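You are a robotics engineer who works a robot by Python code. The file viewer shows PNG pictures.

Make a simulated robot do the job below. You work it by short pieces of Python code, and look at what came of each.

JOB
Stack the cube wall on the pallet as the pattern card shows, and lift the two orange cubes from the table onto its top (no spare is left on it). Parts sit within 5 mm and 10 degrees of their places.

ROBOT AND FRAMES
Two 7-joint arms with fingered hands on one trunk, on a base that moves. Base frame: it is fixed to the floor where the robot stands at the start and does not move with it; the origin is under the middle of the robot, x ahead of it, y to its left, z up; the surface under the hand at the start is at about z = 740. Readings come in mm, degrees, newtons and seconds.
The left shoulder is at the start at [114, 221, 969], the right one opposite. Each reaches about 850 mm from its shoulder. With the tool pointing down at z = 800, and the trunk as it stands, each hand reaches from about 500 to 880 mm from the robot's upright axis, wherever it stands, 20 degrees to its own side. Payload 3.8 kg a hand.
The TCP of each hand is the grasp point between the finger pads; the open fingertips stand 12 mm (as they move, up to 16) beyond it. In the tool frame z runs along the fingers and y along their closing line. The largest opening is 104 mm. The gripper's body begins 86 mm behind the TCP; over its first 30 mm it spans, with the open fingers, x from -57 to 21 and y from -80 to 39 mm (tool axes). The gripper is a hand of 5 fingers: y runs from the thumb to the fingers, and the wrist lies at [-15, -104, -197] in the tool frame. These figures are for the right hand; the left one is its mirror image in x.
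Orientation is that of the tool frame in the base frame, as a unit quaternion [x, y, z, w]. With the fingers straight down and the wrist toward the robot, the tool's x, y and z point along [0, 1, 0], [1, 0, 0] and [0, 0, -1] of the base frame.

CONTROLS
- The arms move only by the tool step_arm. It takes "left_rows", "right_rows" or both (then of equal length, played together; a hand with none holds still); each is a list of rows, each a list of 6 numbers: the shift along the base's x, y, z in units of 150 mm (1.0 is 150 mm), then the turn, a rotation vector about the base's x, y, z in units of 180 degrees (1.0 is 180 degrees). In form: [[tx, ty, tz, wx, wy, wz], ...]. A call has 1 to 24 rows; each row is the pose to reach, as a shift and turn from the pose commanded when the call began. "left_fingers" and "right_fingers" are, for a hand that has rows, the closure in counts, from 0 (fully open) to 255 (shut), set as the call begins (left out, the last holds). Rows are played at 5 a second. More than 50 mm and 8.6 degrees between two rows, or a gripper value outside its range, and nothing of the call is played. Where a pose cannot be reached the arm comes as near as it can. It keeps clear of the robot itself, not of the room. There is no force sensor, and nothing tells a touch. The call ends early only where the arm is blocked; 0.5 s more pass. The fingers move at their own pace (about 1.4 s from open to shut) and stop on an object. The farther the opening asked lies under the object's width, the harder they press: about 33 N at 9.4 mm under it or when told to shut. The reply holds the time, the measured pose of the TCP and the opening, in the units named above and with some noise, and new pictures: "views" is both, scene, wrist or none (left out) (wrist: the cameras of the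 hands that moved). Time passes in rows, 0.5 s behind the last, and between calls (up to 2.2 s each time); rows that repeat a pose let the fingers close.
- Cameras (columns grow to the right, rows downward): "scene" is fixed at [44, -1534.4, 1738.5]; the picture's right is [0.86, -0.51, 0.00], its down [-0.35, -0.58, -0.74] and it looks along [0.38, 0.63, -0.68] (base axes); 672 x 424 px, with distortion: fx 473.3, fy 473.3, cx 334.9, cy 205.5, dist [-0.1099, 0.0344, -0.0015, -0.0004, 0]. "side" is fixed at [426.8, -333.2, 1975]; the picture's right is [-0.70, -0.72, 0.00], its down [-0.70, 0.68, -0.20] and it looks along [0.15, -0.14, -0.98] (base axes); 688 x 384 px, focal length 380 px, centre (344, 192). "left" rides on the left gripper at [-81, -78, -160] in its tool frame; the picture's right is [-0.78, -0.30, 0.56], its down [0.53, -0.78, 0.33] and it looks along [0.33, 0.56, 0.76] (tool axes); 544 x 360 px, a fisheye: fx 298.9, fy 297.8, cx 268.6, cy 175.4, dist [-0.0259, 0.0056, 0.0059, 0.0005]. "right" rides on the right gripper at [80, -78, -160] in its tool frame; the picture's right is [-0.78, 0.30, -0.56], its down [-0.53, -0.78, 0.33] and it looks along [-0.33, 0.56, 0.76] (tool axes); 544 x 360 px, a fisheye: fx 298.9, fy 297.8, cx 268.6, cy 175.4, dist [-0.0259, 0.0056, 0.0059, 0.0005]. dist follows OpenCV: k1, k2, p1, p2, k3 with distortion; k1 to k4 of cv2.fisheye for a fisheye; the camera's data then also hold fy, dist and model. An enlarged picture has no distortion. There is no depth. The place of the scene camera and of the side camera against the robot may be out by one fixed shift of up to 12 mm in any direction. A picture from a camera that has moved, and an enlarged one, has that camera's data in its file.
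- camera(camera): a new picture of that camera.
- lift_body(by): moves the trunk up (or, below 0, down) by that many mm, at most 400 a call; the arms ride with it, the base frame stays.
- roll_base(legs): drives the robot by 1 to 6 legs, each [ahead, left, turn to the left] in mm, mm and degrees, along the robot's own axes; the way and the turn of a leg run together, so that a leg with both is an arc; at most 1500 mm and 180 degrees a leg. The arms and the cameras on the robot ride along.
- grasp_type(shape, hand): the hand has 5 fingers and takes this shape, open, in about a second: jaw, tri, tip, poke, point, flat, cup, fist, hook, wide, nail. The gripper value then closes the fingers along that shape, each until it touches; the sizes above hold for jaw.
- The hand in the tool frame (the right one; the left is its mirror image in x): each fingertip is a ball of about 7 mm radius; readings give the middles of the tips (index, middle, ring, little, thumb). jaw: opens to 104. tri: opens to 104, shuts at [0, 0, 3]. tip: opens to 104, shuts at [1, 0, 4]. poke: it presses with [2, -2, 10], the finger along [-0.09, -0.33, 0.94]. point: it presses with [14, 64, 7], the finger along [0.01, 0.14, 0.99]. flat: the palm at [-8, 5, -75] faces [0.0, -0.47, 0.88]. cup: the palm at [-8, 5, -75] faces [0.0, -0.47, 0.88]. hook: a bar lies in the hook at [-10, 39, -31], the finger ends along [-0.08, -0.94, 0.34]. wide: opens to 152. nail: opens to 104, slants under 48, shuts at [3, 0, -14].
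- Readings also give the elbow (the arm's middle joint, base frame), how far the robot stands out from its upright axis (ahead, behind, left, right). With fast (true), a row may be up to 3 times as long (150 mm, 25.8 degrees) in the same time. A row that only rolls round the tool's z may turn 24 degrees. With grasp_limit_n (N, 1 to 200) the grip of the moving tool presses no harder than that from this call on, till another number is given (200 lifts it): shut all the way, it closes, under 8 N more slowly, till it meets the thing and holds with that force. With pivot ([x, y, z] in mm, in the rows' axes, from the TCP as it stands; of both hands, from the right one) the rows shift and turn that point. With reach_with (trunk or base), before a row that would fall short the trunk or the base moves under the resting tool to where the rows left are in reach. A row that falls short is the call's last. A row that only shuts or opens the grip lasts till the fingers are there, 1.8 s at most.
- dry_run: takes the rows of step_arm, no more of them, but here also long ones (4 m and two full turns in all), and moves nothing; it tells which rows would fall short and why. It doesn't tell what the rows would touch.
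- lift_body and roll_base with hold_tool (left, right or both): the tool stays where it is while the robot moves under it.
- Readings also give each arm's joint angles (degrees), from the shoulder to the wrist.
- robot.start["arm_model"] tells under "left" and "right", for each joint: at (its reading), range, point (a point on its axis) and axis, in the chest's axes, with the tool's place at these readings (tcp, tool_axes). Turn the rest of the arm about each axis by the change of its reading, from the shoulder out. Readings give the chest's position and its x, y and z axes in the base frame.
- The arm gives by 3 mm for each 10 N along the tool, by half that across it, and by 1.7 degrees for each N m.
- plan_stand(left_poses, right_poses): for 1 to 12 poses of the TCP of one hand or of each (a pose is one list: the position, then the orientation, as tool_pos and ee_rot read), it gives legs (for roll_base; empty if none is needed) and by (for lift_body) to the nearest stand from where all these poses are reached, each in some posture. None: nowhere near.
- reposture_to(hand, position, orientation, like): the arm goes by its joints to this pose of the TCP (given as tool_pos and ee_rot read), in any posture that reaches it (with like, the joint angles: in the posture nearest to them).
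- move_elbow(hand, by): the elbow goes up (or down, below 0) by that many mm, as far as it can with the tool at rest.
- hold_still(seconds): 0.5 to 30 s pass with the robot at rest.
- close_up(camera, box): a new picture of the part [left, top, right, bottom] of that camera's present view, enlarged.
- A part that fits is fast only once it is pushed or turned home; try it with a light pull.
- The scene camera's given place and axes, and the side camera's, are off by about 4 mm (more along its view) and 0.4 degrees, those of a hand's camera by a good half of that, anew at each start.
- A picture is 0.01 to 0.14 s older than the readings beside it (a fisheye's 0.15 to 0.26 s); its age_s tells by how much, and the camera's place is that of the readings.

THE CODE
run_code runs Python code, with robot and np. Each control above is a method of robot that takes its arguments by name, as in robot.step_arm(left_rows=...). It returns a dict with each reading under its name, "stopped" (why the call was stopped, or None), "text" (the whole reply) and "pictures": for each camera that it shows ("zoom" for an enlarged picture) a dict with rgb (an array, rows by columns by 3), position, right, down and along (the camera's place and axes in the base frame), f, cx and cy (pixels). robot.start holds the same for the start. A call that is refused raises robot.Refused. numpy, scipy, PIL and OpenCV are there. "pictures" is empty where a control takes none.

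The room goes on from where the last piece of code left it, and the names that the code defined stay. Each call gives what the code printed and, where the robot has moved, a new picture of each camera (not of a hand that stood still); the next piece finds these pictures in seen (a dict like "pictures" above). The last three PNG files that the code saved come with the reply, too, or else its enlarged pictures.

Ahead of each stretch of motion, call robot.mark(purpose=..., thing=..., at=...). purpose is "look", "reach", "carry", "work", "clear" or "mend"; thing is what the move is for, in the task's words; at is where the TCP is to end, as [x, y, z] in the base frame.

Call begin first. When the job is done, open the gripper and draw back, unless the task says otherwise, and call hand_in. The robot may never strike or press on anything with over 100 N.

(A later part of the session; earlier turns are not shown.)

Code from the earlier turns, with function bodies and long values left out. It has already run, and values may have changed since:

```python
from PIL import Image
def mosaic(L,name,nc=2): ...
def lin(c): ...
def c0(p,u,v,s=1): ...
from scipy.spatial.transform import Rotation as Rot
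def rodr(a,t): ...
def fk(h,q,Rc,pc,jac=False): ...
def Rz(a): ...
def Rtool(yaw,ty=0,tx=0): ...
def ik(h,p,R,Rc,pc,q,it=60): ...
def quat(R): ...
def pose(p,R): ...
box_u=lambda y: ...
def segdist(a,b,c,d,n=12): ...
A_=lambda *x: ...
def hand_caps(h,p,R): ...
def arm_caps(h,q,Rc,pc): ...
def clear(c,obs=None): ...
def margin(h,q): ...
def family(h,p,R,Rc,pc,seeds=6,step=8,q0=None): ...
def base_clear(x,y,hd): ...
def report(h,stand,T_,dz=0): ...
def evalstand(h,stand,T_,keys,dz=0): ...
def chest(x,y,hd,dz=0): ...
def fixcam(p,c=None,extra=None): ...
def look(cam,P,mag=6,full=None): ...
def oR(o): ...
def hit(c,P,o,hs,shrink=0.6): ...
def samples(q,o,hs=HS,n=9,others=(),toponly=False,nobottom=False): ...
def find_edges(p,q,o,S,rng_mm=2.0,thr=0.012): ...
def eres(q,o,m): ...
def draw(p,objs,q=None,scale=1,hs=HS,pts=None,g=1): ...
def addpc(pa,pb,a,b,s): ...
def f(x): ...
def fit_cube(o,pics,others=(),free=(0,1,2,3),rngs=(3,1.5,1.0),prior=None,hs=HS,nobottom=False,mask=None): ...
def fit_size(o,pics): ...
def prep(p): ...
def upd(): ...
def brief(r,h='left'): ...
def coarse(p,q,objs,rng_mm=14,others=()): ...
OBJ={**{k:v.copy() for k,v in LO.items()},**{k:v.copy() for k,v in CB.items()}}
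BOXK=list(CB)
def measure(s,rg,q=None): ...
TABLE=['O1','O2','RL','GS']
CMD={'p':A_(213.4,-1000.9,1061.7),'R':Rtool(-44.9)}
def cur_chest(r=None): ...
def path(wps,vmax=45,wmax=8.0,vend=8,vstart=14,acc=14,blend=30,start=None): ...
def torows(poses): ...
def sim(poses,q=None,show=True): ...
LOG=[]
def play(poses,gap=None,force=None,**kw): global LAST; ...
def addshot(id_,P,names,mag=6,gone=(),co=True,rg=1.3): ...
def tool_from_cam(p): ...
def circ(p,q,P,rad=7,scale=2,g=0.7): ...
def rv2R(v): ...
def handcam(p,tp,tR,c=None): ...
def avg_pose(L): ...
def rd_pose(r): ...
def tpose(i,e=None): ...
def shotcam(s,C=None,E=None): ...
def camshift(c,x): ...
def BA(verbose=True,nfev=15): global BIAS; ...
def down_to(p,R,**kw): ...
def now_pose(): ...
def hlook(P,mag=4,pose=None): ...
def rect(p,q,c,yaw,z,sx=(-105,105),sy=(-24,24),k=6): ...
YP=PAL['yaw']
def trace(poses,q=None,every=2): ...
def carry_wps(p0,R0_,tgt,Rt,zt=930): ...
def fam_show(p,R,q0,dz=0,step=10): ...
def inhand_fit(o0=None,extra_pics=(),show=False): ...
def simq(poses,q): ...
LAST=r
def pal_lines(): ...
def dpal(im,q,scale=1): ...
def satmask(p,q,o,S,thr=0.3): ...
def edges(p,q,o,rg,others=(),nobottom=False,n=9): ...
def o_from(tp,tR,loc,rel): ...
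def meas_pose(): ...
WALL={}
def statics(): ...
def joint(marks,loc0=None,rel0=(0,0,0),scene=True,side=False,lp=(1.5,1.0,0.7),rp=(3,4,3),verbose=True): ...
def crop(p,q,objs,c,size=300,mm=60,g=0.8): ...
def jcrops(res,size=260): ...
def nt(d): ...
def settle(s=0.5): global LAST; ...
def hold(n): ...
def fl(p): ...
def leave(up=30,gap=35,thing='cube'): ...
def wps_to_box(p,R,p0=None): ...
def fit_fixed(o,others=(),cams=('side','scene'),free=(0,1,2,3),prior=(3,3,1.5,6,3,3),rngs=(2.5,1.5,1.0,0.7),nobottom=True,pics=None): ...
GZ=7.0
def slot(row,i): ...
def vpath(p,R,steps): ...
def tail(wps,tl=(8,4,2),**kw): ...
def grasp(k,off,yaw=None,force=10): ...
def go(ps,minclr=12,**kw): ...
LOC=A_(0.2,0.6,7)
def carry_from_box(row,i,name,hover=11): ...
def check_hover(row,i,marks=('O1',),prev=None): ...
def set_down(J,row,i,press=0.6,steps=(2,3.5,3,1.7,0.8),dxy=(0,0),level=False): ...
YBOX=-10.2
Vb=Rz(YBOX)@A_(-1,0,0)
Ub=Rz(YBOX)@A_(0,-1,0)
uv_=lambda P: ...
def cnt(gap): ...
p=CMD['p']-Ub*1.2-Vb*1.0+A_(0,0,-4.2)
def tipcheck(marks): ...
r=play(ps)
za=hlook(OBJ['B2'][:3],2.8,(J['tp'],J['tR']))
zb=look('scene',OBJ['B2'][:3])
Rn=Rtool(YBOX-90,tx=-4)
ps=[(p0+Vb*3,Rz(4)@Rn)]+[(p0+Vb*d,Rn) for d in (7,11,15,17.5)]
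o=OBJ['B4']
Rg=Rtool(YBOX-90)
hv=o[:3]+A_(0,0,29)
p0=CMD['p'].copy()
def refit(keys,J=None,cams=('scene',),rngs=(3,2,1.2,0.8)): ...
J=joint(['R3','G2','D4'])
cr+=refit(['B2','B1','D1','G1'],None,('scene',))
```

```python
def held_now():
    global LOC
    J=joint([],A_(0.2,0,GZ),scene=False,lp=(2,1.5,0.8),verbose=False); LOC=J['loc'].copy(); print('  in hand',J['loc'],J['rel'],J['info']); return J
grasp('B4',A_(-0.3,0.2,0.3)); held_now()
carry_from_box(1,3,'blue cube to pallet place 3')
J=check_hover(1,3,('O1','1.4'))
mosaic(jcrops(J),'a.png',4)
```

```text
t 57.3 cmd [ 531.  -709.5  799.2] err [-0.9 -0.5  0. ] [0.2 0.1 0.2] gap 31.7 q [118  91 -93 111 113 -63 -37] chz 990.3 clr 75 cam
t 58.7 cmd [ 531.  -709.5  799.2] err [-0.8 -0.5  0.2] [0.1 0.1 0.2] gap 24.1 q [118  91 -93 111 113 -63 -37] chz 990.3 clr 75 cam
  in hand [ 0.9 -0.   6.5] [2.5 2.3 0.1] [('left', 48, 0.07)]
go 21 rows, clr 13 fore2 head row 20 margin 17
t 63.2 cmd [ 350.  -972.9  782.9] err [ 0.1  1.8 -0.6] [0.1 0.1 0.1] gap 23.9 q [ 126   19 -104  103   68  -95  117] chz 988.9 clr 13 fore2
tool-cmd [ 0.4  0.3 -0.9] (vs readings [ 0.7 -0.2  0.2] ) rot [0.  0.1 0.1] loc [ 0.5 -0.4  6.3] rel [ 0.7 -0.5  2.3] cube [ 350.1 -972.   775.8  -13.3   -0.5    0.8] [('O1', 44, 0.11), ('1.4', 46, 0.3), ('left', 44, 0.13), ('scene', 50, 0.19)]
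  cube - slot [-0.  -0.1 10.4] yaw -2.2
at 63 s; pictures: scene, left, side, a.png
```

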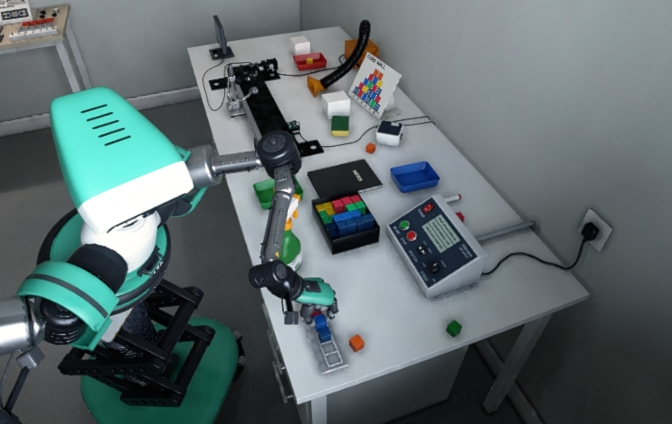

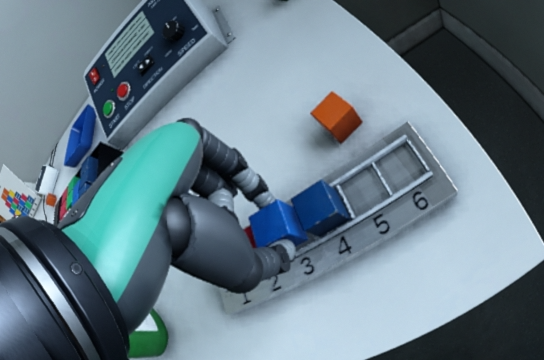

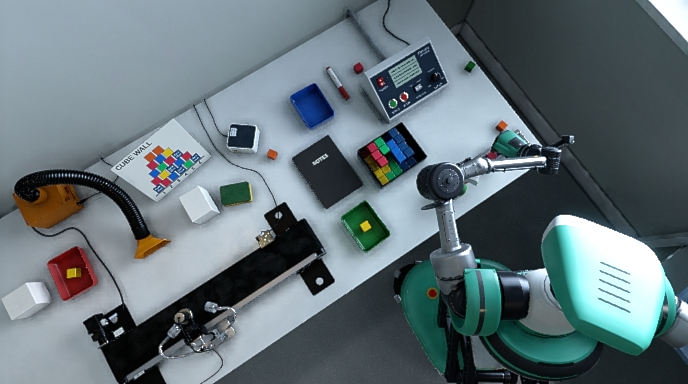

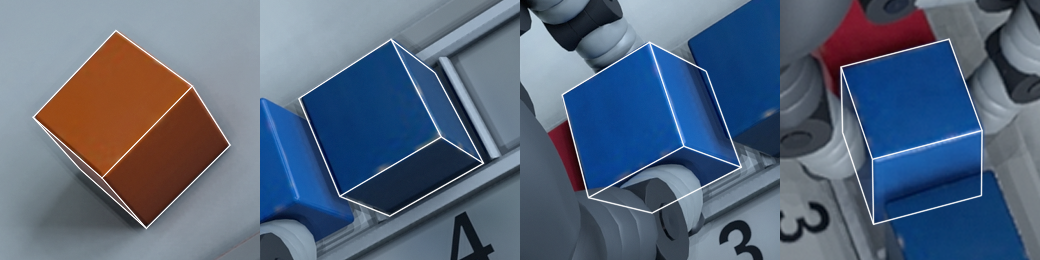

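```python
print(LAST['left_elbow'])
r=robot.move_elbow(hand='left',by=50); LAST=r; brief(r); print('clr',clear(arm_caps('left',np.array(r['left_joint angles']),*cur_chest())[0]))
J=check_hover(1,3,('O1','1.4'),J)
mosaic(jcrops(J),'a.png',4)
```

```text
[419.4, -660.6, 1036.8]
stop None t 64.3 tcp [351.2, -973.7, 781.5] gap 22.9 q [135.2, 15.1, -114.4, 102.5, 76.8, -85.8, 119.8] elb [396.6, -664.4, 1087.9] base [-62.0, -587.8, -44.9] chest [-9.3, -642.1, 993.3]
clr (np.float64(47.16628007280809), 'fore2', 'head')
tool-cmd [ 0.3  0.3 -2. ] (vs readings [-0.5  0.8 -0.7] ) rot [0.1 0.1 0. ] loc [0.5 0.  7.1] rel [ 0.8 -0.9  1.4] cube [ 350.5 -972.1  773.8  -12.5   -0.8    0.9] [('O1', 42, 0.05), ('1.4', 43, 0.36), ('left', 35, 0.09), ('scene', 50, 0.14)]
  cube - slot [ 0.3 -0.1  8.4] yaw -1.4
at 64 s; pictures: scene, side, a.png
```

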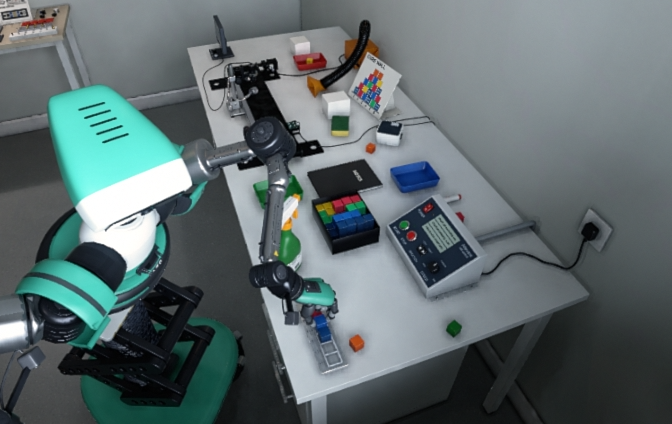

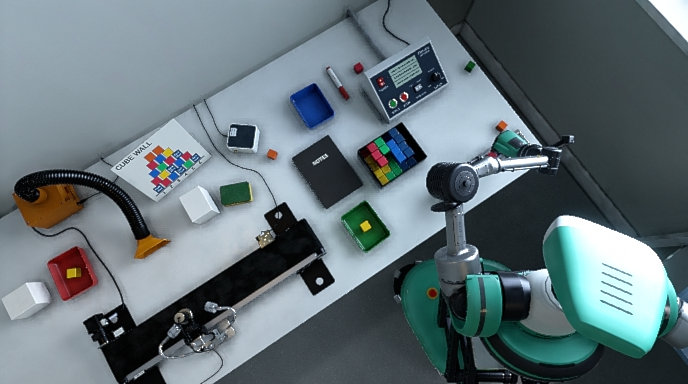

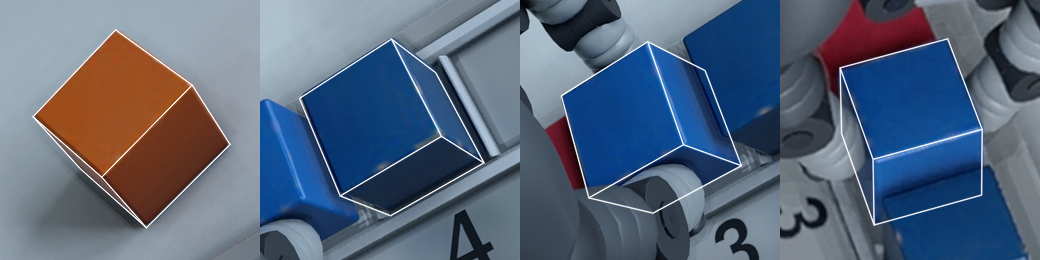

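```python
set_down(J,1,3,press=1.2); J=check_hover(1,3,('O1',),J)
print([(l['r']['chest position'],round(float(np.degrees(np.arcsin(-l['r']['chest axes'][0][2]))),2),l['r']['trunk travel left (down, up)']) for l in LOG[::6]+LOG[-1:]])
mosaic(jcrops(J),'a.png',4)
```

```text
t 65.4 cmd [ 349.7 -972.8  773.3] err [-0.  -0.   0.9] [0.1 0.1 0.3] gap 22.9 q [ 134   14 -115  102   77  -86  122] chz 994.4 clr 43 fore2
tool-cmd [-0.2  0.2  0.8] (vs readings [ 0.4  0.2 -0.4] ) rot [0.1 0.1 0.4] loc [ 0.7 -0.1  6.9] rel [-0.4  3.3  1.5] cube [ 349.5 -971.8  767.2  -10.8    3.4   -0.2] [('O1', 31, 0.02), ('left', 43, 0.07), ('scene', 48, 0.1)]
  cube - slot [-0.7  0.   1.8] yaw 0.3
[([-8.5, -641.5, 987.1], 21.31, [-75.0, 381.0]), ([-7.8, -642.9, 986.8], 21.45, [-78.0, 379.0]), ([-7.0, -642.9, 984.3], 21.55, [-78.0, 379.0]), ([-8.4, -641.0, 990.3], 21.14, [-78.0, 379.0]), ([-8.4, -641.0, 990.3], 21.14, [-79.0, 377.0]), ([-9.9, -639.7, 994.4], 20.79, [-79.0, 377.0])]
at 65 s; pictures: scene, left, side, a.png
```

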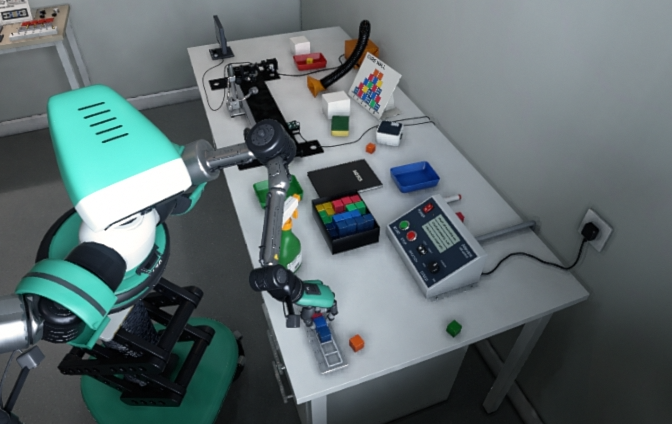

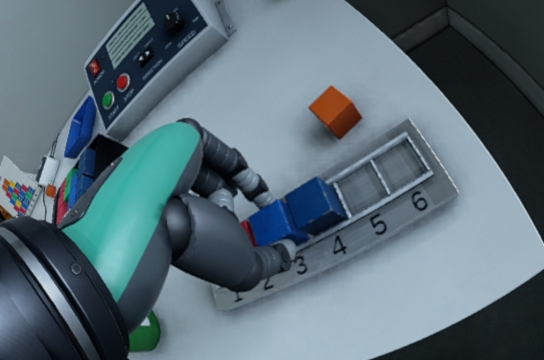

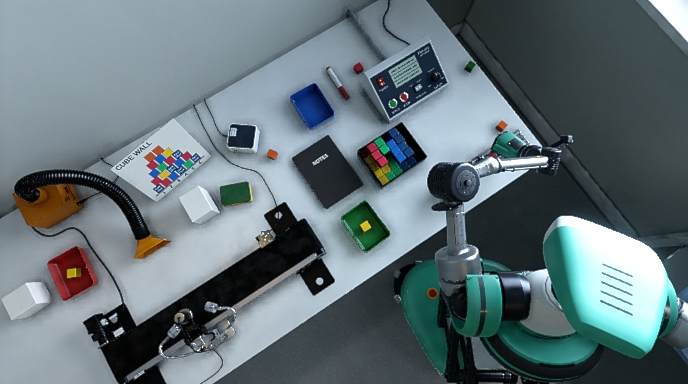

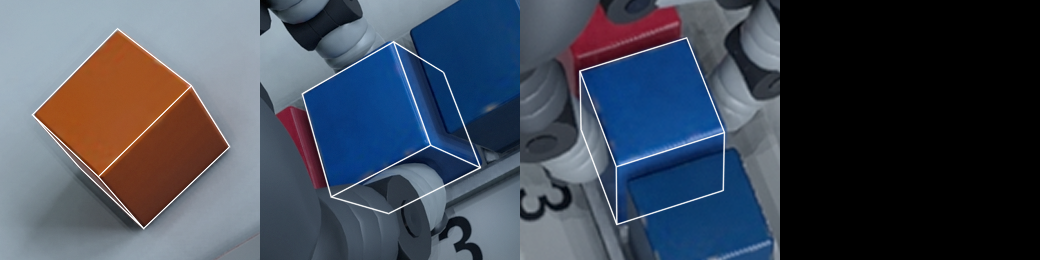

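```python
p=CMD['p']+Rz(YP)@A_(0.5,-0.6,-1.9)
play(vpath(p,CMD['R'],[1,1]))
J=check_hover(1,3,('O1',),dict(J,rel=J['rel']*0.3))
mosaic(jcrops(J),'a.png',4)
```

```text
t 66.2 cmd [ 350.1 -973.4  771.4] err [0.4 0.7 1.6] [0.1 0.1 0.3] gap 23.0 q [ 134   14 -115  102   76  -86  122] chz 994.4 clr 41 fore2
tool-cmd [0.  1.  0.3] (vs readings [-0.   0.8 -0.4] ) rot [0.1 0.1 0.3] loc [ 0.6 -0.4  6.9] rel [-0.9  2.3  1.5] cube [ 349.8 -971.8  764.8  -10.9    2.4   -0.8] [('O1', 33, 0.06), ('left', 37, 0.08), ('scene', 43, 0.09)]
  cube - slot [-0.3  0.1 -0.6] yaw 0.2
at 66 s; pictures: scene, side, a.png
```

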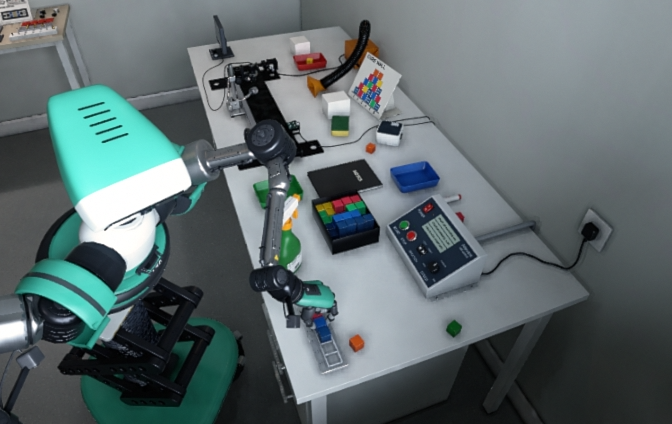

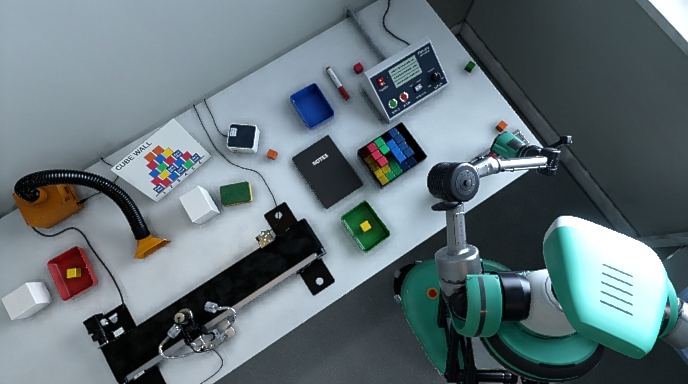

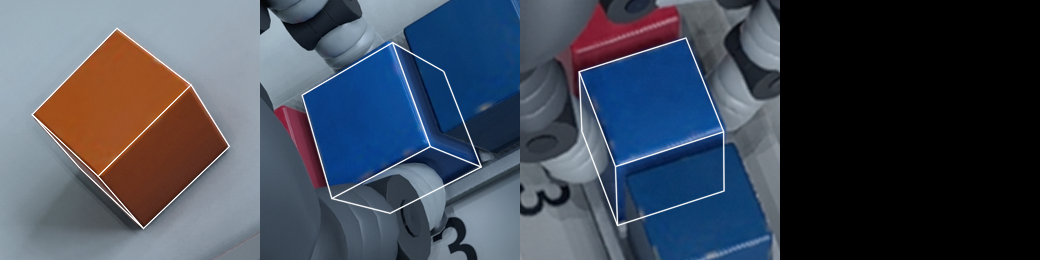

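```python
leave(thing='blue cube',gap=33); CMD['gap']=33
def chest_dz(dz):
    pt=20.8-0.075*dz; Rc_=Rz(-44.9)@Rot.from_euler('y',pt,degrees=True).as_matrix()
    return Rc_,A_(-62,-587.9,994.4+dz)+Rz(-44.9)@A_(207*np.sin(np.radians(pt)),0,0)
for dz in (0,50,90,130):
    Rc,pc=chest_dz(dz); out=[]
    pb_=A_(531,-709,799)
    F=family('left',pb_,Rtool(-100),Rc,pc,seeds=1,step=4,q0=[118,91,-93,111,113,-63,-37]); q=min(F,key=lambda q:max(q[0]-119,-q[2]-95)**2)
    for row,i in [(1,1),(1,4),(1,6),(2,1),(2,5),(5,1)]:
        t_=slot(row,i)+A_(0,0,7); R=Rtool(YP)
        out.append(simq(path([(A_(531,-720,910),Rtool(-100),60),(A_(505,-900,935),Rtool(-68),90),(A_(t_[0],t_[1],max(880,t_[2]+50)),R,45),(t_,R)],start=(pb_,Rtool(-100))),q))
    o2=[simq(path([(A_(531,-709,900),Rtool(-100)),(t_+A_(0,0,80),R),(t_,R)],start=(pb_,Rtool(-100))),q) for t_,R in [(A_(656,-731,812),Rtool(-100)),(A_(631,-757,799),Rtool(-100)),(A_(480,-482,765),Rtool(-101)),(A_(866,-429,761),Rtool(24)),(A_(866,-429,761),Rtool(-66))]]
    print(dz,q.round(),out,o2)
Image.new('RGB',(8,8)).save('a.png')
```

```text
t 68.5 cmd [ 350.1 -973.4  801.4] err [-0.4 -0.4 -0.5] [0.1 0.1 0.3] gap 33.8 q [ 137   15 -113  102   79  -88  119] chz 992.1 clr 59 fore2
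0 [117.  90. -94. 110. 114. -63. -40.] [(2, 15), (11, 17), (1, 19), (23, 15), (16, 18), (63, 14)] [(62, 34), (63, 34), (62, 16), (63, 34), (63, -1)]
50 [105.  87. -94. 107. 113. -55. -44.] [(3, 16), (12, 18), (11, 20), (24, 15), (26, 19), (63, 15)] [(62, 36), (63, 36), (62, 20), (63, 35), (63, -1)]
90 [ 98.  84. -96. 104. 113. -50. -48.] [(7, 18), (18, 20), (27, 22), (29, 17), (40, 22), (63, 17)] [(62, 38), (63, 39), (62, 22), (63, 21), (63, -1)]
130 [ 88.  80. -95.  99. 114. -45. -51.] [(9, 19), (19, 21), (37, 20), (30, 19), (45, 24), (63, 18)] [(62, 39), (63, 41), (62, 27), (63, -1), (63, -1)]
at 69 s; pictures: scene, left, side, a.png
```

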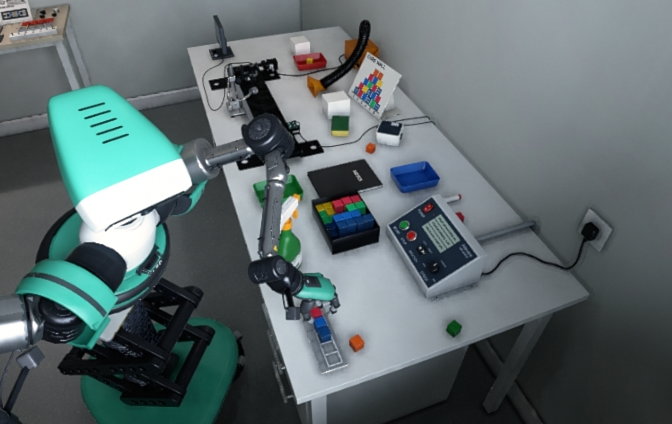

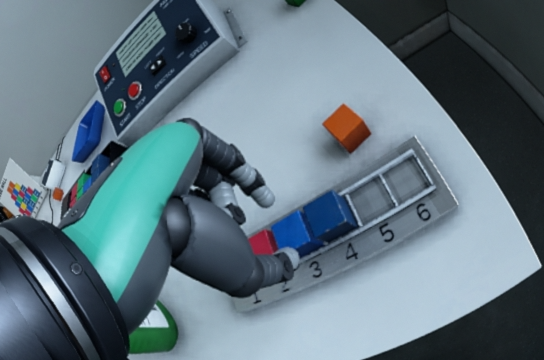

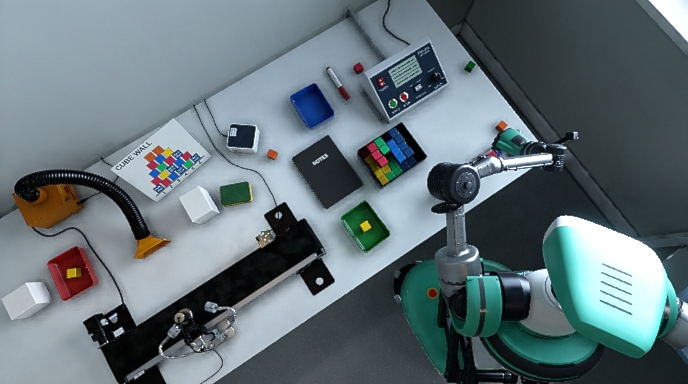

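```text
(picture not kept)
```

```python
Rc,pc=cur_chest()
def simq2(poses,q):
    cl=[]; wm=1e9
    for p,R in poses:
        q,n=ik('left',p,R,Rc,pc,q); cl.append(clear(arm_caps('left',q,Rc,pc)[0])[0]); wm=min(wm,margin('left',q)[0]) if n<1 else -1
    return round(min(cl[3:-5])),round(cl[-1]),round(wm),len(poses),q.round().tolist()
pb_=A_(580,-720,799); q0=ik('left',pb_,Rtool(-100),Rc,pc,[119,84,-94,98,117,-65,-44])[0]; t_=slot(1,5)+A_(0,0,7); R=Rtool(YP)
for via in [(505,-900,935,-68),(505,-900,935,-100),(505,-900,935,-30),(505,-900,935,-11),(560,-950,935,-68),(560,-950,935,-30),(450,-900,960,-68),(505,-900,1000,-68),(505,-900,1000,-30),(505,-900,885,-68),(450,-950,935,-100),(580,-830,935,-30)]:
    ps=path([(A_(580,-730,910),Rtool(-100),60),(A_(*via[:3]),Rtool(via[3]),90),(A_(t_[0],t_[1],880),R,45),(t_,R)],start=(pb_,Rtool(-100)))
    print(via,simq2(ps,q0))
Image.new('RGB',(8,8)).save('a.png')
```

```text
(505, -900, 935, -68) (78, 16, 20, 19, [126.0, 7.0, -107.0, 87.0, 71.0, -90.0, 115.0])
(505, -900, 935, -100) (89, 31, 23, 22, [129.0, 6.0, -111.0, 87.0, 75.0, -87.0, 115.0])
(505, -900, 935, -30) (71, 4, 17, 20, [123.0, 7.0, -104.0, 87.0, 68.0, -93.0, 114.0])
(505, -900, 935, -11) (64, 0, 15, 22, [122.0, 8.0, -103.0, 87.0, 67.0, -93.0, 113.0])
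(560, -950, 935, -68) (85, 26, 22, 19, [128.0, 6.0, -110.0, 87.0, 74.0, -88.0, 115.0])
(560, -950, 935, -30) (68, 9, 18, 21, [124.0, 7.0, -106.0, 87.0, 70.0, -91.0, 114.0])
(450, -900, 960, -68) (84, 19, 20, 19, [126.0, 6.0, -108.0, 87.0, 72.0, -89.0, 115.0])
(505, -900, 1000, -68) (89, 24, 21, 19, [127.0, 6.0, -109.0, 87.0, 73.0, -89.0, 115.0])
(505, -900, 1000, -30) (77, 10, 18, 21, [124.0, 7.0, -106.0, 87.0, 70.0, -91.0, 114.0])
(505, -900, 885, -68) (69, 11, 19, 18, [124.0, 7.0, -106.0, 87.0, 70.0, -91.0, 114.0])
(450, -950, 935, -100) (89, 38, 25, 23, [131.0, 5.0, -113.0, 87.0, 77.0, -85.0, 116.0])
(580, -830, 935, -30) (65, -1, 15, 22, [121.0, 8.0, -103.0, 87.0, 67.0, -94.0, 113.0])
at 69 s; pictures: a.png
```

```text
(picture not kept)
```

```python
def wps_to_box(p,R,p0=None):
    p0=CMD['p'] if p0 is None else p0
    return [(A_(p0[0]+8,p0[1]+3,max(p0[2]+25,880)),Rz(-3)@CMD['R'],50),(A_(505,-900,max(935,p0[2]+45)),Rtool(-55),90),(A_(p[0],p[1],915),R,60),(p+A_(0,0,20),R,10),(p,R)]
def carry_from_box(row,i,name,hover=11,minclr=20):
    s=slot(row,i); R=Rtool(YP); t=s+A_(0,0,hover)-R@LOC; p0=CMD['p'].copy(); Rb=CMD['R'].copy()
    robot.mark(purpose='carry',thing=name,at=fl(s-R@LOC))
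    zt=max(880,t[2]+45)
    return go(tail([(p0+A_(0,0,40),Rb,10),(A_(p0[0],p0[1]-10,910),Rb,60),(A_(485,-945,max(935,zt+25)),Rtool(-90),110),(A_(t[0]+6,t[1]+2,zt),Rz(-4)@R,45),(t+A_(0,0,26),R,6),(t,R)],vstart=8),minclr=minclr)
def placed(row,i):
    key='%d.%d'%(row,i); s=slot(row,i); oth=[v for j,v in WALL.items() if j!=key]
    w,info,cr=fit_fixed(np.r_[s,YP],oth,prior=(2,2,0.5,5,3,3)); WALL[key]=w; print('placed',key,nt(w[:3]-s),'yaw %.1f'%(w[3]-YP),info); return cr
def reach_box(k,name):
    o=OBJ[k]; robot.mark(purpose='reach',thing=name,at=fl(o[:3]+A_(0,0,GZ)))
    go(tail(wps_to_box(o[:3]+A_(0,0,29),Rtool(o[3]-90))),gap=31 if CMD['gap']<28 else None); CMD['gap']=31
OBJ['D1'][3]=-12
reach_box('D1','dark blue cube in the box'); cr=placed(1,3)
J=joint(['B2','B3','D2','D3']); cr+=refit(['D1'],J)
mosaic(cr,'a.png',4)
```

```text
go 20 rows, clr 68 fore2 head row 0 margin 24
t 72.9 cmd [ 631.  -756.8  821.5] err [-0.2  0.4 -2. ] [ 0.2 -0.1  0.3] gap 33.8 q [123  70 -99  79 122 -69 -53] chz 990.6 clr 120 cam
placed 1.3 [-0.2 -0.5  0.1] yaw 0.8 [(17, 0.08), (48, 0.19)]
tool-cmd [-1.5 -0.5 -1. ] (vs readings [-1.7 -0.4  1.2] ) rot [ 0.2 -0.1  0.4] [('B2', 19, 0.25), ('B3', 39, 0.16), ('D2', 40, 0.23), ('D3', 32, 0.25)]
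D1 [128.9  17.2] yaw -2.7 moved [-0.5 -0.2] [(32, 0.17), (31, 0.28)]
at 73 s; pictures: scene, left, side, a.png
```

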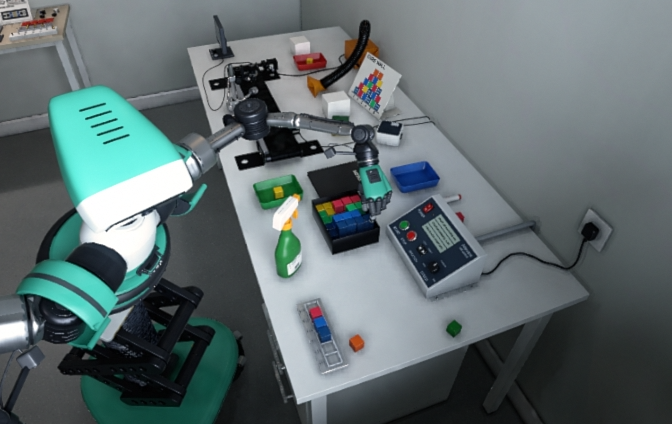

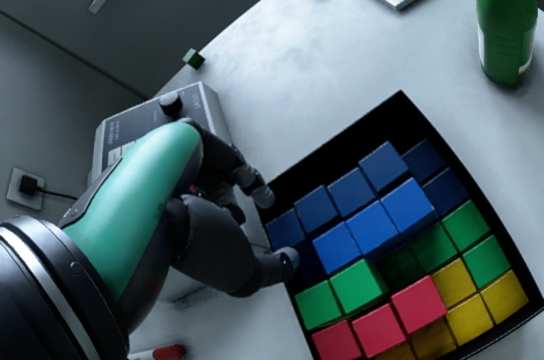

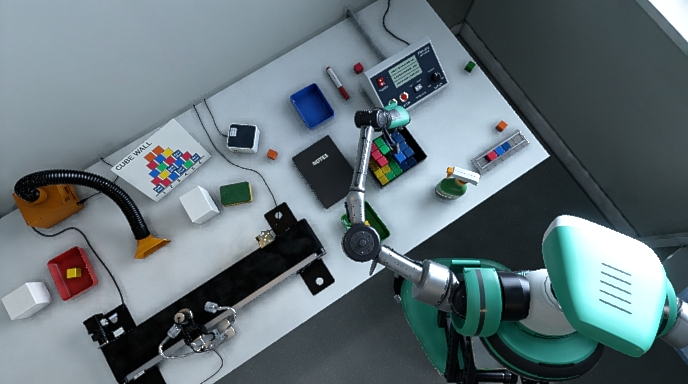

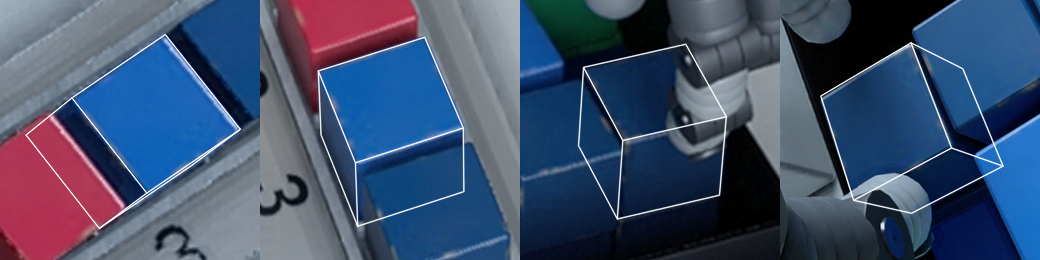

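```python
grasp('D1',A_(-0.7,0,-0.4),yaw=-101.8); held_now()
carry_from_box(1,1,'dark blue cube to pallet place 1')
J=check_hover(1,1,('O1','1.4'))
mosaic(jcrops(J),'a.png',4)
```

```text
t 74.1 cmd [ 631.2 -757.   799.9] err [ 0.1 -1.9 -0.1] [ 0.2 -0.1  0.1] gap 33.8 q [120  70 -99  79 122 -67 -54] chz 990.6 clr 118 cam
t 75.4 cmd [ 631.2 -757.   799.9] err [ 0.2 -1.9  0.1] [ 0.2 -0.1  0.1] gap 20.2 q [120  70 -99  79 122 -67 -54] chz 990.6 clr 119 cam
Traceback (most recent call last):
  File "code57", line 2, in <module>
    grasp('D1',A_(-0.7,0,-0.4),yaw=-101.8); held_now()
    ~~~~~^^^^^^^^^^^^^^^^^^^^^^^^^^^^^^^^^
  File "code43", line 18, in grasp
    if not 21.5<r['left_finger_gap']<27: raise RuntimeError('odd gap')
                                         ^^^^^^^^^^^^^^^^^^^^^^^^^^^^^
RuntimeError: odd gap
at 75 s; pictures: scene, left, side
```

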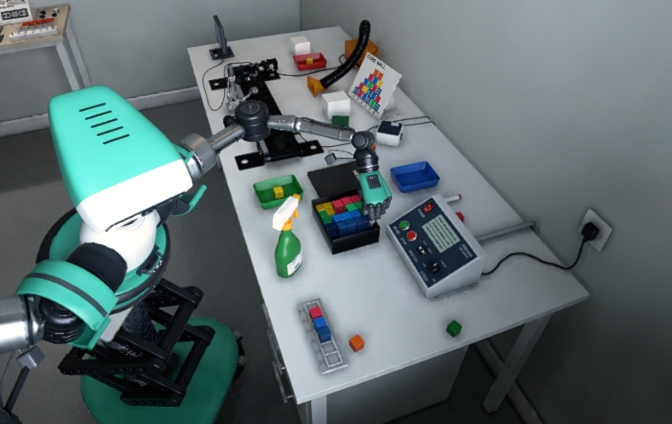

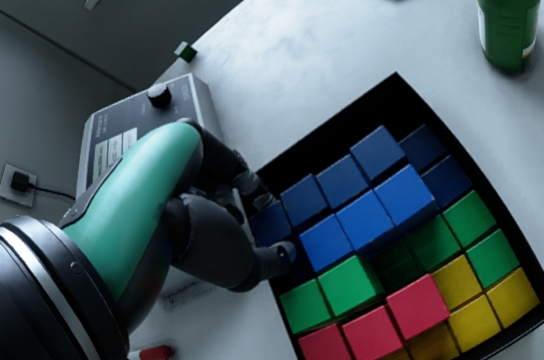

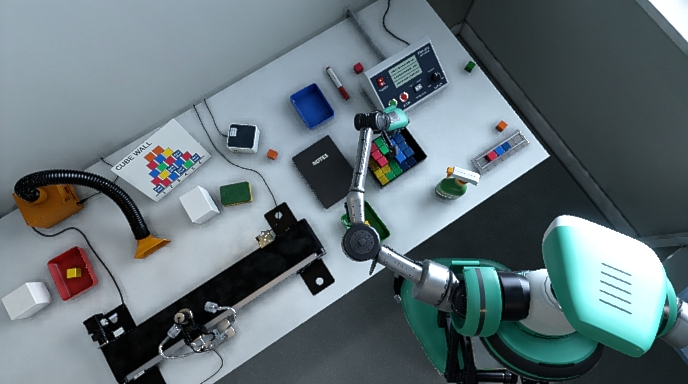

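```python
print(LAST['left_fingertips'])
D1o=OBJ.pop('D1'); BOXK.remove('D1')
J=joint(['B2','B3','D3'],A_(0.2,0,GZ),lp=(2,1.5,0.8))
tw=J['tp']+np.array(LAST['left_fingertips'])[[0,4]]@J['tR'].T
za=look('left',CMD['p']-A_(0,0,7),4.5); zb=look('scene',CMD['p'])
mosaic([circ(za,handcam(za,J['tp'],J['tR']),tw,scale=.8,g=.6),circ(zb,fixcam(zb),tw,scale=2)[205:640,455:890]]+jcrops(J)[-2:],'a.png',4)
```

```text
[[-0.1, 16.9, 4.4], [8.3, -3.2, -52.1], [24.1, -7.3, -59.4], [36.2, -8.1, -65.3], [-0.1, -18.9, 3.2]]
tool-cmd [-0.8 -1.6 -0.3] (vs readings [-1.   0.6 -0.4] ) rot [ 0.2 -0.1  0.1] loc [ 0.1 -1.   7.1] rel [ 1.1  1.6 -0.6] cube [ 630.6 -757.7  792.4 -101.     1.7    1.3] [('B2', 38, 0.07), ('B3', 40, 0.1), ('D3', 26, 0.37), ('left', 35, 0.1), ('scene', 30, 0.16)]
at 75 s; pictures: a.png
```

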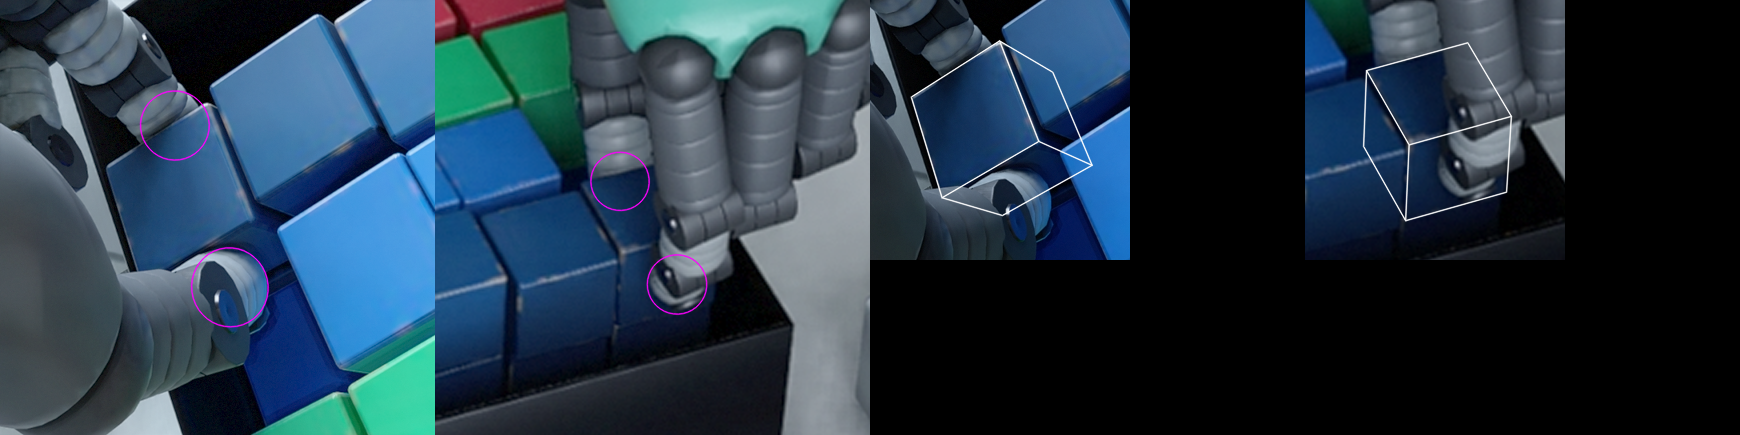

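```python
def grasp(k,off,yaw=None,force=10,steps=(5,8,6,3)):
    o=OBJ[k]; R=Rtool(o[3]-90 if yaw is None else yaw); p=o[:3]+A_(0,0,GZ)-off
    play(vpath(p,R,steps))
    r=play(hold(1),gap=0,force=force); CMD['gap']=0
    del OBJ[k]
    if k in BOXK: BOXK.remove(k)
    if k in TABLE: TABLE.remove(k)
    J=held_now()
    if not 18.5<r['left_finger_gap']<27.5 or J['info'][0][1]<15 or np.abs(J['rel']).max()>7: raise RuntimeError('odd grip')
LOC=J['loc'].copy()
carry_from_box(1,1,'dark blue cube to pallet place 1')
J=check_hover(1,1,('O1','1.4'))
mosaic(jcrops(J),'a.png',4)
```

```text
go 24 rows, clr 34 fore head row 23 margin 21
t 80.7 cmd [ 362.6 -913.4  783.5] err [-0.  -0.7 -1. ] [-0.2  0.   0.1] gap 19.8 q [ 141   25 -118  116   77  -85  123] chz 988.6 clr 34 fore
tool-cmd [-0.1 -0.5 -0.7] (vs readings [ 0.3  0.3 -0.1] ) rot [-0.1  0.1  0.1] loc [-0.5 -0.8  6.8] rel [-0.7 -1.1  0.2] cube [ 361.6 -914.3  776.   -11.2   -1.2   -0.6] [('O1', 53, 0.07), ('1.4', 23, 0.14), ('left', 40, 0.06), ('scene', 48, 0.1)]
  cube - slot [ 0.1 -1.2 10.6] yaw -0.1
at 81 s; pictures: scene, left, side, a.png
```

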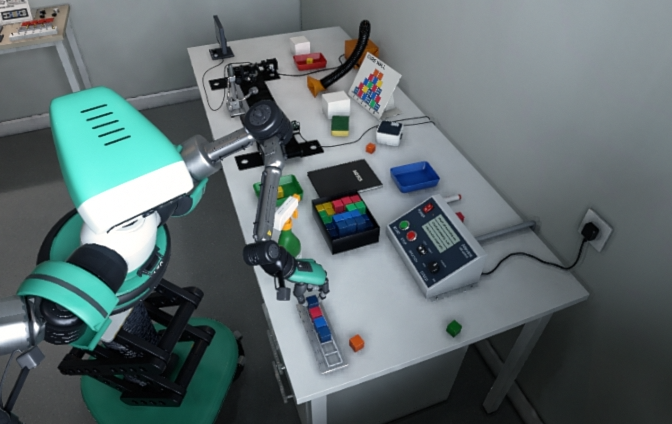

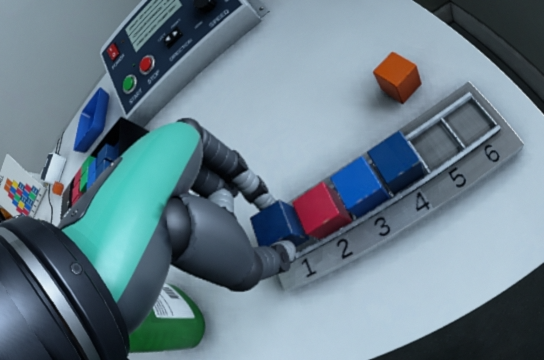

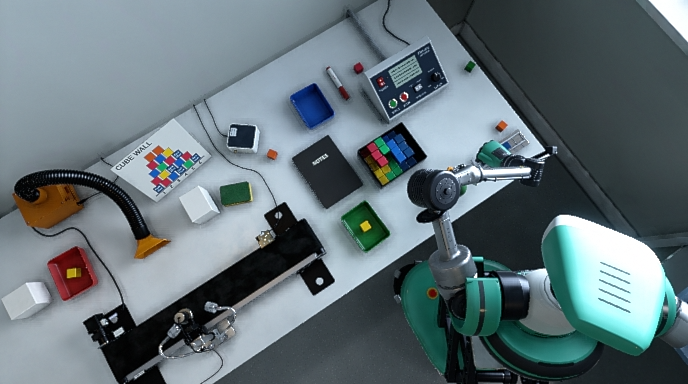

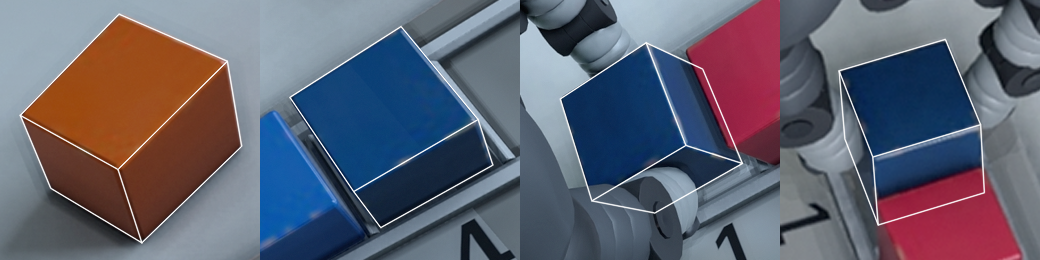

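```python
def finish(J,row,i,name,marks=('O1',),press=1.2,gap=32):
    set_down(J,row,i,press=press); J=check_hover(row,i,marks,dict(J,rel=J['rel']*A_(1,.3,1))); e=nt(J['o'][:3]-slot(row,i))
    if e[2]>0.9 and e[2]<3 and np.abs(e[:2]).max()<2:
        play(vpath(CMD['p']+Rz(YP)@A_(-e[0]*.6,-e[1]*.6,-e[2]-0.3),CMD['R'],[1,1])); J=check_hover(row,i,marks,J); e=nt(J['o'][:3]-slot(row,i))
    if e[2]>1.2 or np.abs(e[:2]).max()>2.2: mosaic(jcrops(J),'a.png',4); raise RuntimeError('not seated')
    leave(thing=name,gap=gap); CMD['gap']=gap; return J
def reach_push(k,name,back=3,h=3.3,du=0.5):
    o=OBJ[k]; Rg=Rtool(YBOX-90,tx=-5); p=o[:3]-Vb*(12.6+6.2+back)+Ub*du+A_(0,0,12.6+h+4)
    robot.mark(purpose='reach',thing=name,at=fl(p))
    go(tail(wps_to_box(p+A_(0,0,9),Rg)),gap=3); CMD['gap']=3; print(LAST['left_fingertips']); return p
finish(J,1,1,'dark blue cube')
pp_=reach_push('B1','back of the blue column in the box'); cr=placed(1,1)
J,tw=tipcheck(['B2','B3','D3','G2','R3'])
```

```text
t 81.9 cmd [ 362.8 -912.2  771.8] err [-0.8 -0.5  1.5] [-0.2  0.  -0.1] gap 19.8 q [ 142   24 -120  117   76  -83  124] chz 987.2 clr 28 fore
tool-cmd [-0.1 -0.4  1. ] (vs readings [ 0.8 -0.1 -0.2] ) rot [-0.1  0.1 -0. ] loc [-0.2 -0.7  7. ] rel [-0.7  2.1 -0.7] cube [ 361.9 -912.6  765.8  -10.3    2.    -0.7] [('O1', 53, 0.05), ('left', 46, 0.09), ('scene', 41, 0.11)]
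  cube - slot [0.1 0.5 0.4] yaw 0.8
t 84.3 cmd [ 362.8 -912.2  801.8] err [-0.7 -0.6 -0.8] [-0.2  0.  -0.1] gap 30.7 q [ 144   26 -117  117   79  -86  122] chz 987.2 clr 49 fore
go 20 rows, clr 53 wr head row 0 margin 18
t 88.6 cmd [ 627.9 -728.1  821.3] err [0.3 0.6 0.6] [0.4 0.2 0.3] gap 0.6 q [ 126   77 -103   84  127  -66  -56] chz 989.7 clr 138 cam
[[-2.0, 7.7, 4.9], [8.8, -4.7, -46.3], [24.8, -6.7, -56.3], [36.8, -8.8, -61.6], [-0.4, -9.1, 2.6]]
placed 1.1 [-0.1  0.5  0. ] yaw 0.5 [(18, 0.02), (37, 0.15)]
tool-cmd [-0.8  0.4  1.2] (vs readings [-1.4 -0.3  0.3] ) rot [0.4 0.2 0.3] [('B2', 35, 0.24), ('B3', 22, 0.12), ('D3', 29, 0.3), ('G2', 34, 0.2), ('R3', 31, 0.29)]
tips z [818.3 819.2] uv [array([108.7,  27.7]), array([91.7, 26.2])]
at 89 s; pictures: scene, left, side, a.png
```

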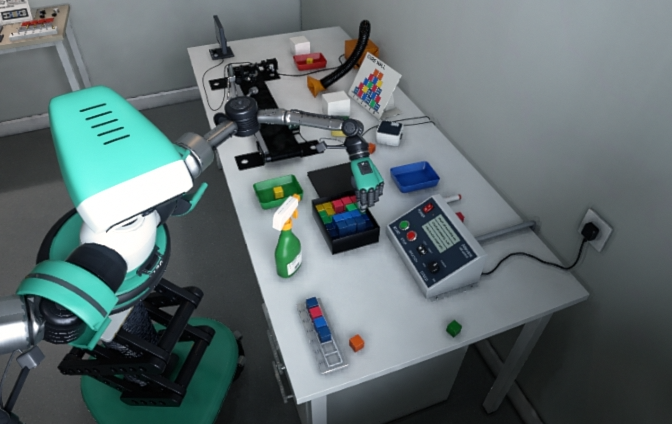

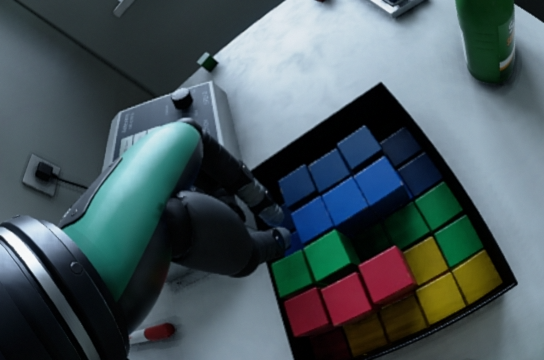

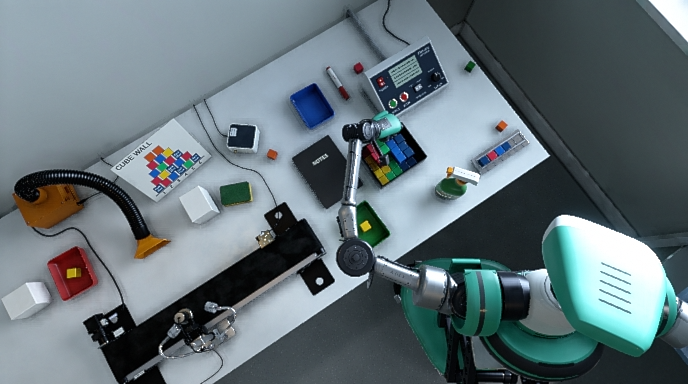

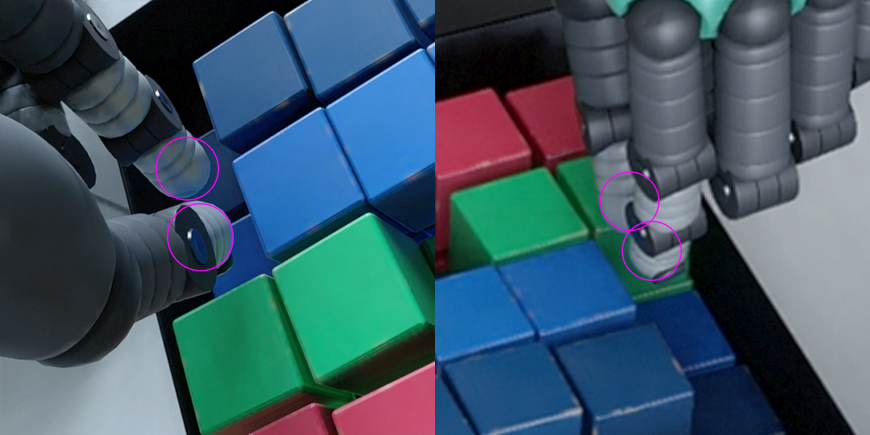

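```python
def push(tw,k,v_end,name,h=3.2,uc=None):
    """slide cube k (and those before it) until its middle is at v_end"""
    m=tw.mean(0); u0,v0=uv_(m); uk,vk=uv_(OBJ[k]); uc=uk+0.3 if uc is None else uc; reach=12.6+np.sqrt(49-h*h)
    p1=CMD['p']+Ub*(uc-u0)+Vb*(vk-reach-2.5-v0)+A_(0,0,OBJ[k][2]+12.6+h-m[2]); L=v_end-vk+2.5; R=CMD['R']
    robot.mark(purpose='work',thing=name,at=fl(p1+Vb*L))
    n=int(np.ceil(L/5.5)); ds=np.r_[0.5,np.ones(n-1),0.5]; ds=np.cumsum(ds)/ds.sum()*L
    play(vpath(p1,R,[4,4,2])+[(p1+Vb*d,R) for d in ds])
def rise_to(k,name,yaw=None):
    o=OBJ[k]; Rg=Rtool(o[3]-90 if yaw is None else yaw); hv=o[:3]+A_(0,0,29); p0=CMD['p'].copy()
    robot.mark(purpose='reach',thing=name,at=fl(o[:3]+A_(0,0,GZ)))
    play([(p0-Vb*1.5+A_(0,0,4),CMD['R']),(p0-Vb*2+A_(0,0,11),CMD['R'])])
    ps=path([(hv+A_(0,0,4),Rg)],vstart=10,vend=6,acc=8)
    go(ps+[(hv+A_(0,0,1.5),Rg),(hv,Rg)],gap=31); CMD['gap']=31
def setv(keys,v):
    for j,k in enumerate(keys):
        if uv_(OBJ[k])[1]<v+25.1*j: OBJ[k][:3]+=Vb*(v+25.1*j-uv_(OBJ[k])[1])
push(tw,'B1',72.3,'slide the blue column forward in the box',uc=100.5); setv(['B1','B2','B3'],72.3)
rise_to('D2','dark blue cube in the box')
J=joint(['G2','D3','D4','R3']); cr=refit(['D2','B1','B2','B3'],J)
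mosaic(cr,'a.png',4)
```

```text
t 90.8 cmd [ 601.7 -723.7  810.8] err [-0.2 -1.6  0.5] [0.4 0.1 0.3] gap 0.6 q [ 126   82 -102   91  124  -64  -52] chz 989.7 clr 119 cam
t 91.6 cmd [ 603.7 -724.   821.8] err [-0.9 -0.8  0. ] [0.4 0.3 0.4] gap 0.6 q [ 126   81 -102   91  124  -65  -52] chz 989.7 clr 122 cam
go 6 rows, clr 96 cam head row 5 margin 41
t 93.2 cmd [ 603.7 -754.5  821.5] err [1.1 0.9 0.3] [-0.  -0.2  0.3] gap 27.7 q [ 130   74 -106   88  121  -65  -47] chz 989.3 clr 96 cam
tool-cmd [ 1.5 -0.9  0.7] (vs readings [ 0.5 -1.3  0.1] ) rot [-0.  -0.2  0.4] [('G2', 38, 0.19), ('D3', 35, 0.11), ('D4', 36, 0.07), ('R3', 20, 0.31)]
D2 [131.1  45.2] yaw 1.8 moved [-1.2  0.3] [(30, 0.24), (21, 0.27)]
B1 [99.8 71.3] yaw 1.7 moved [1.1 0.4] [(31, 0.18), (39, 0.28)]
B2 [99.3 97. ] yaw 0.2 moved [0.6 1.2] [(26, 0.22), (48, 0.1)]
B3 [ 98.6 123. ] yaw -1.8 moved [-0.4  0.8] [(45, 0.26), (43, 0.12)]
at 93 s; pictures: scene, left, side, a.png
```

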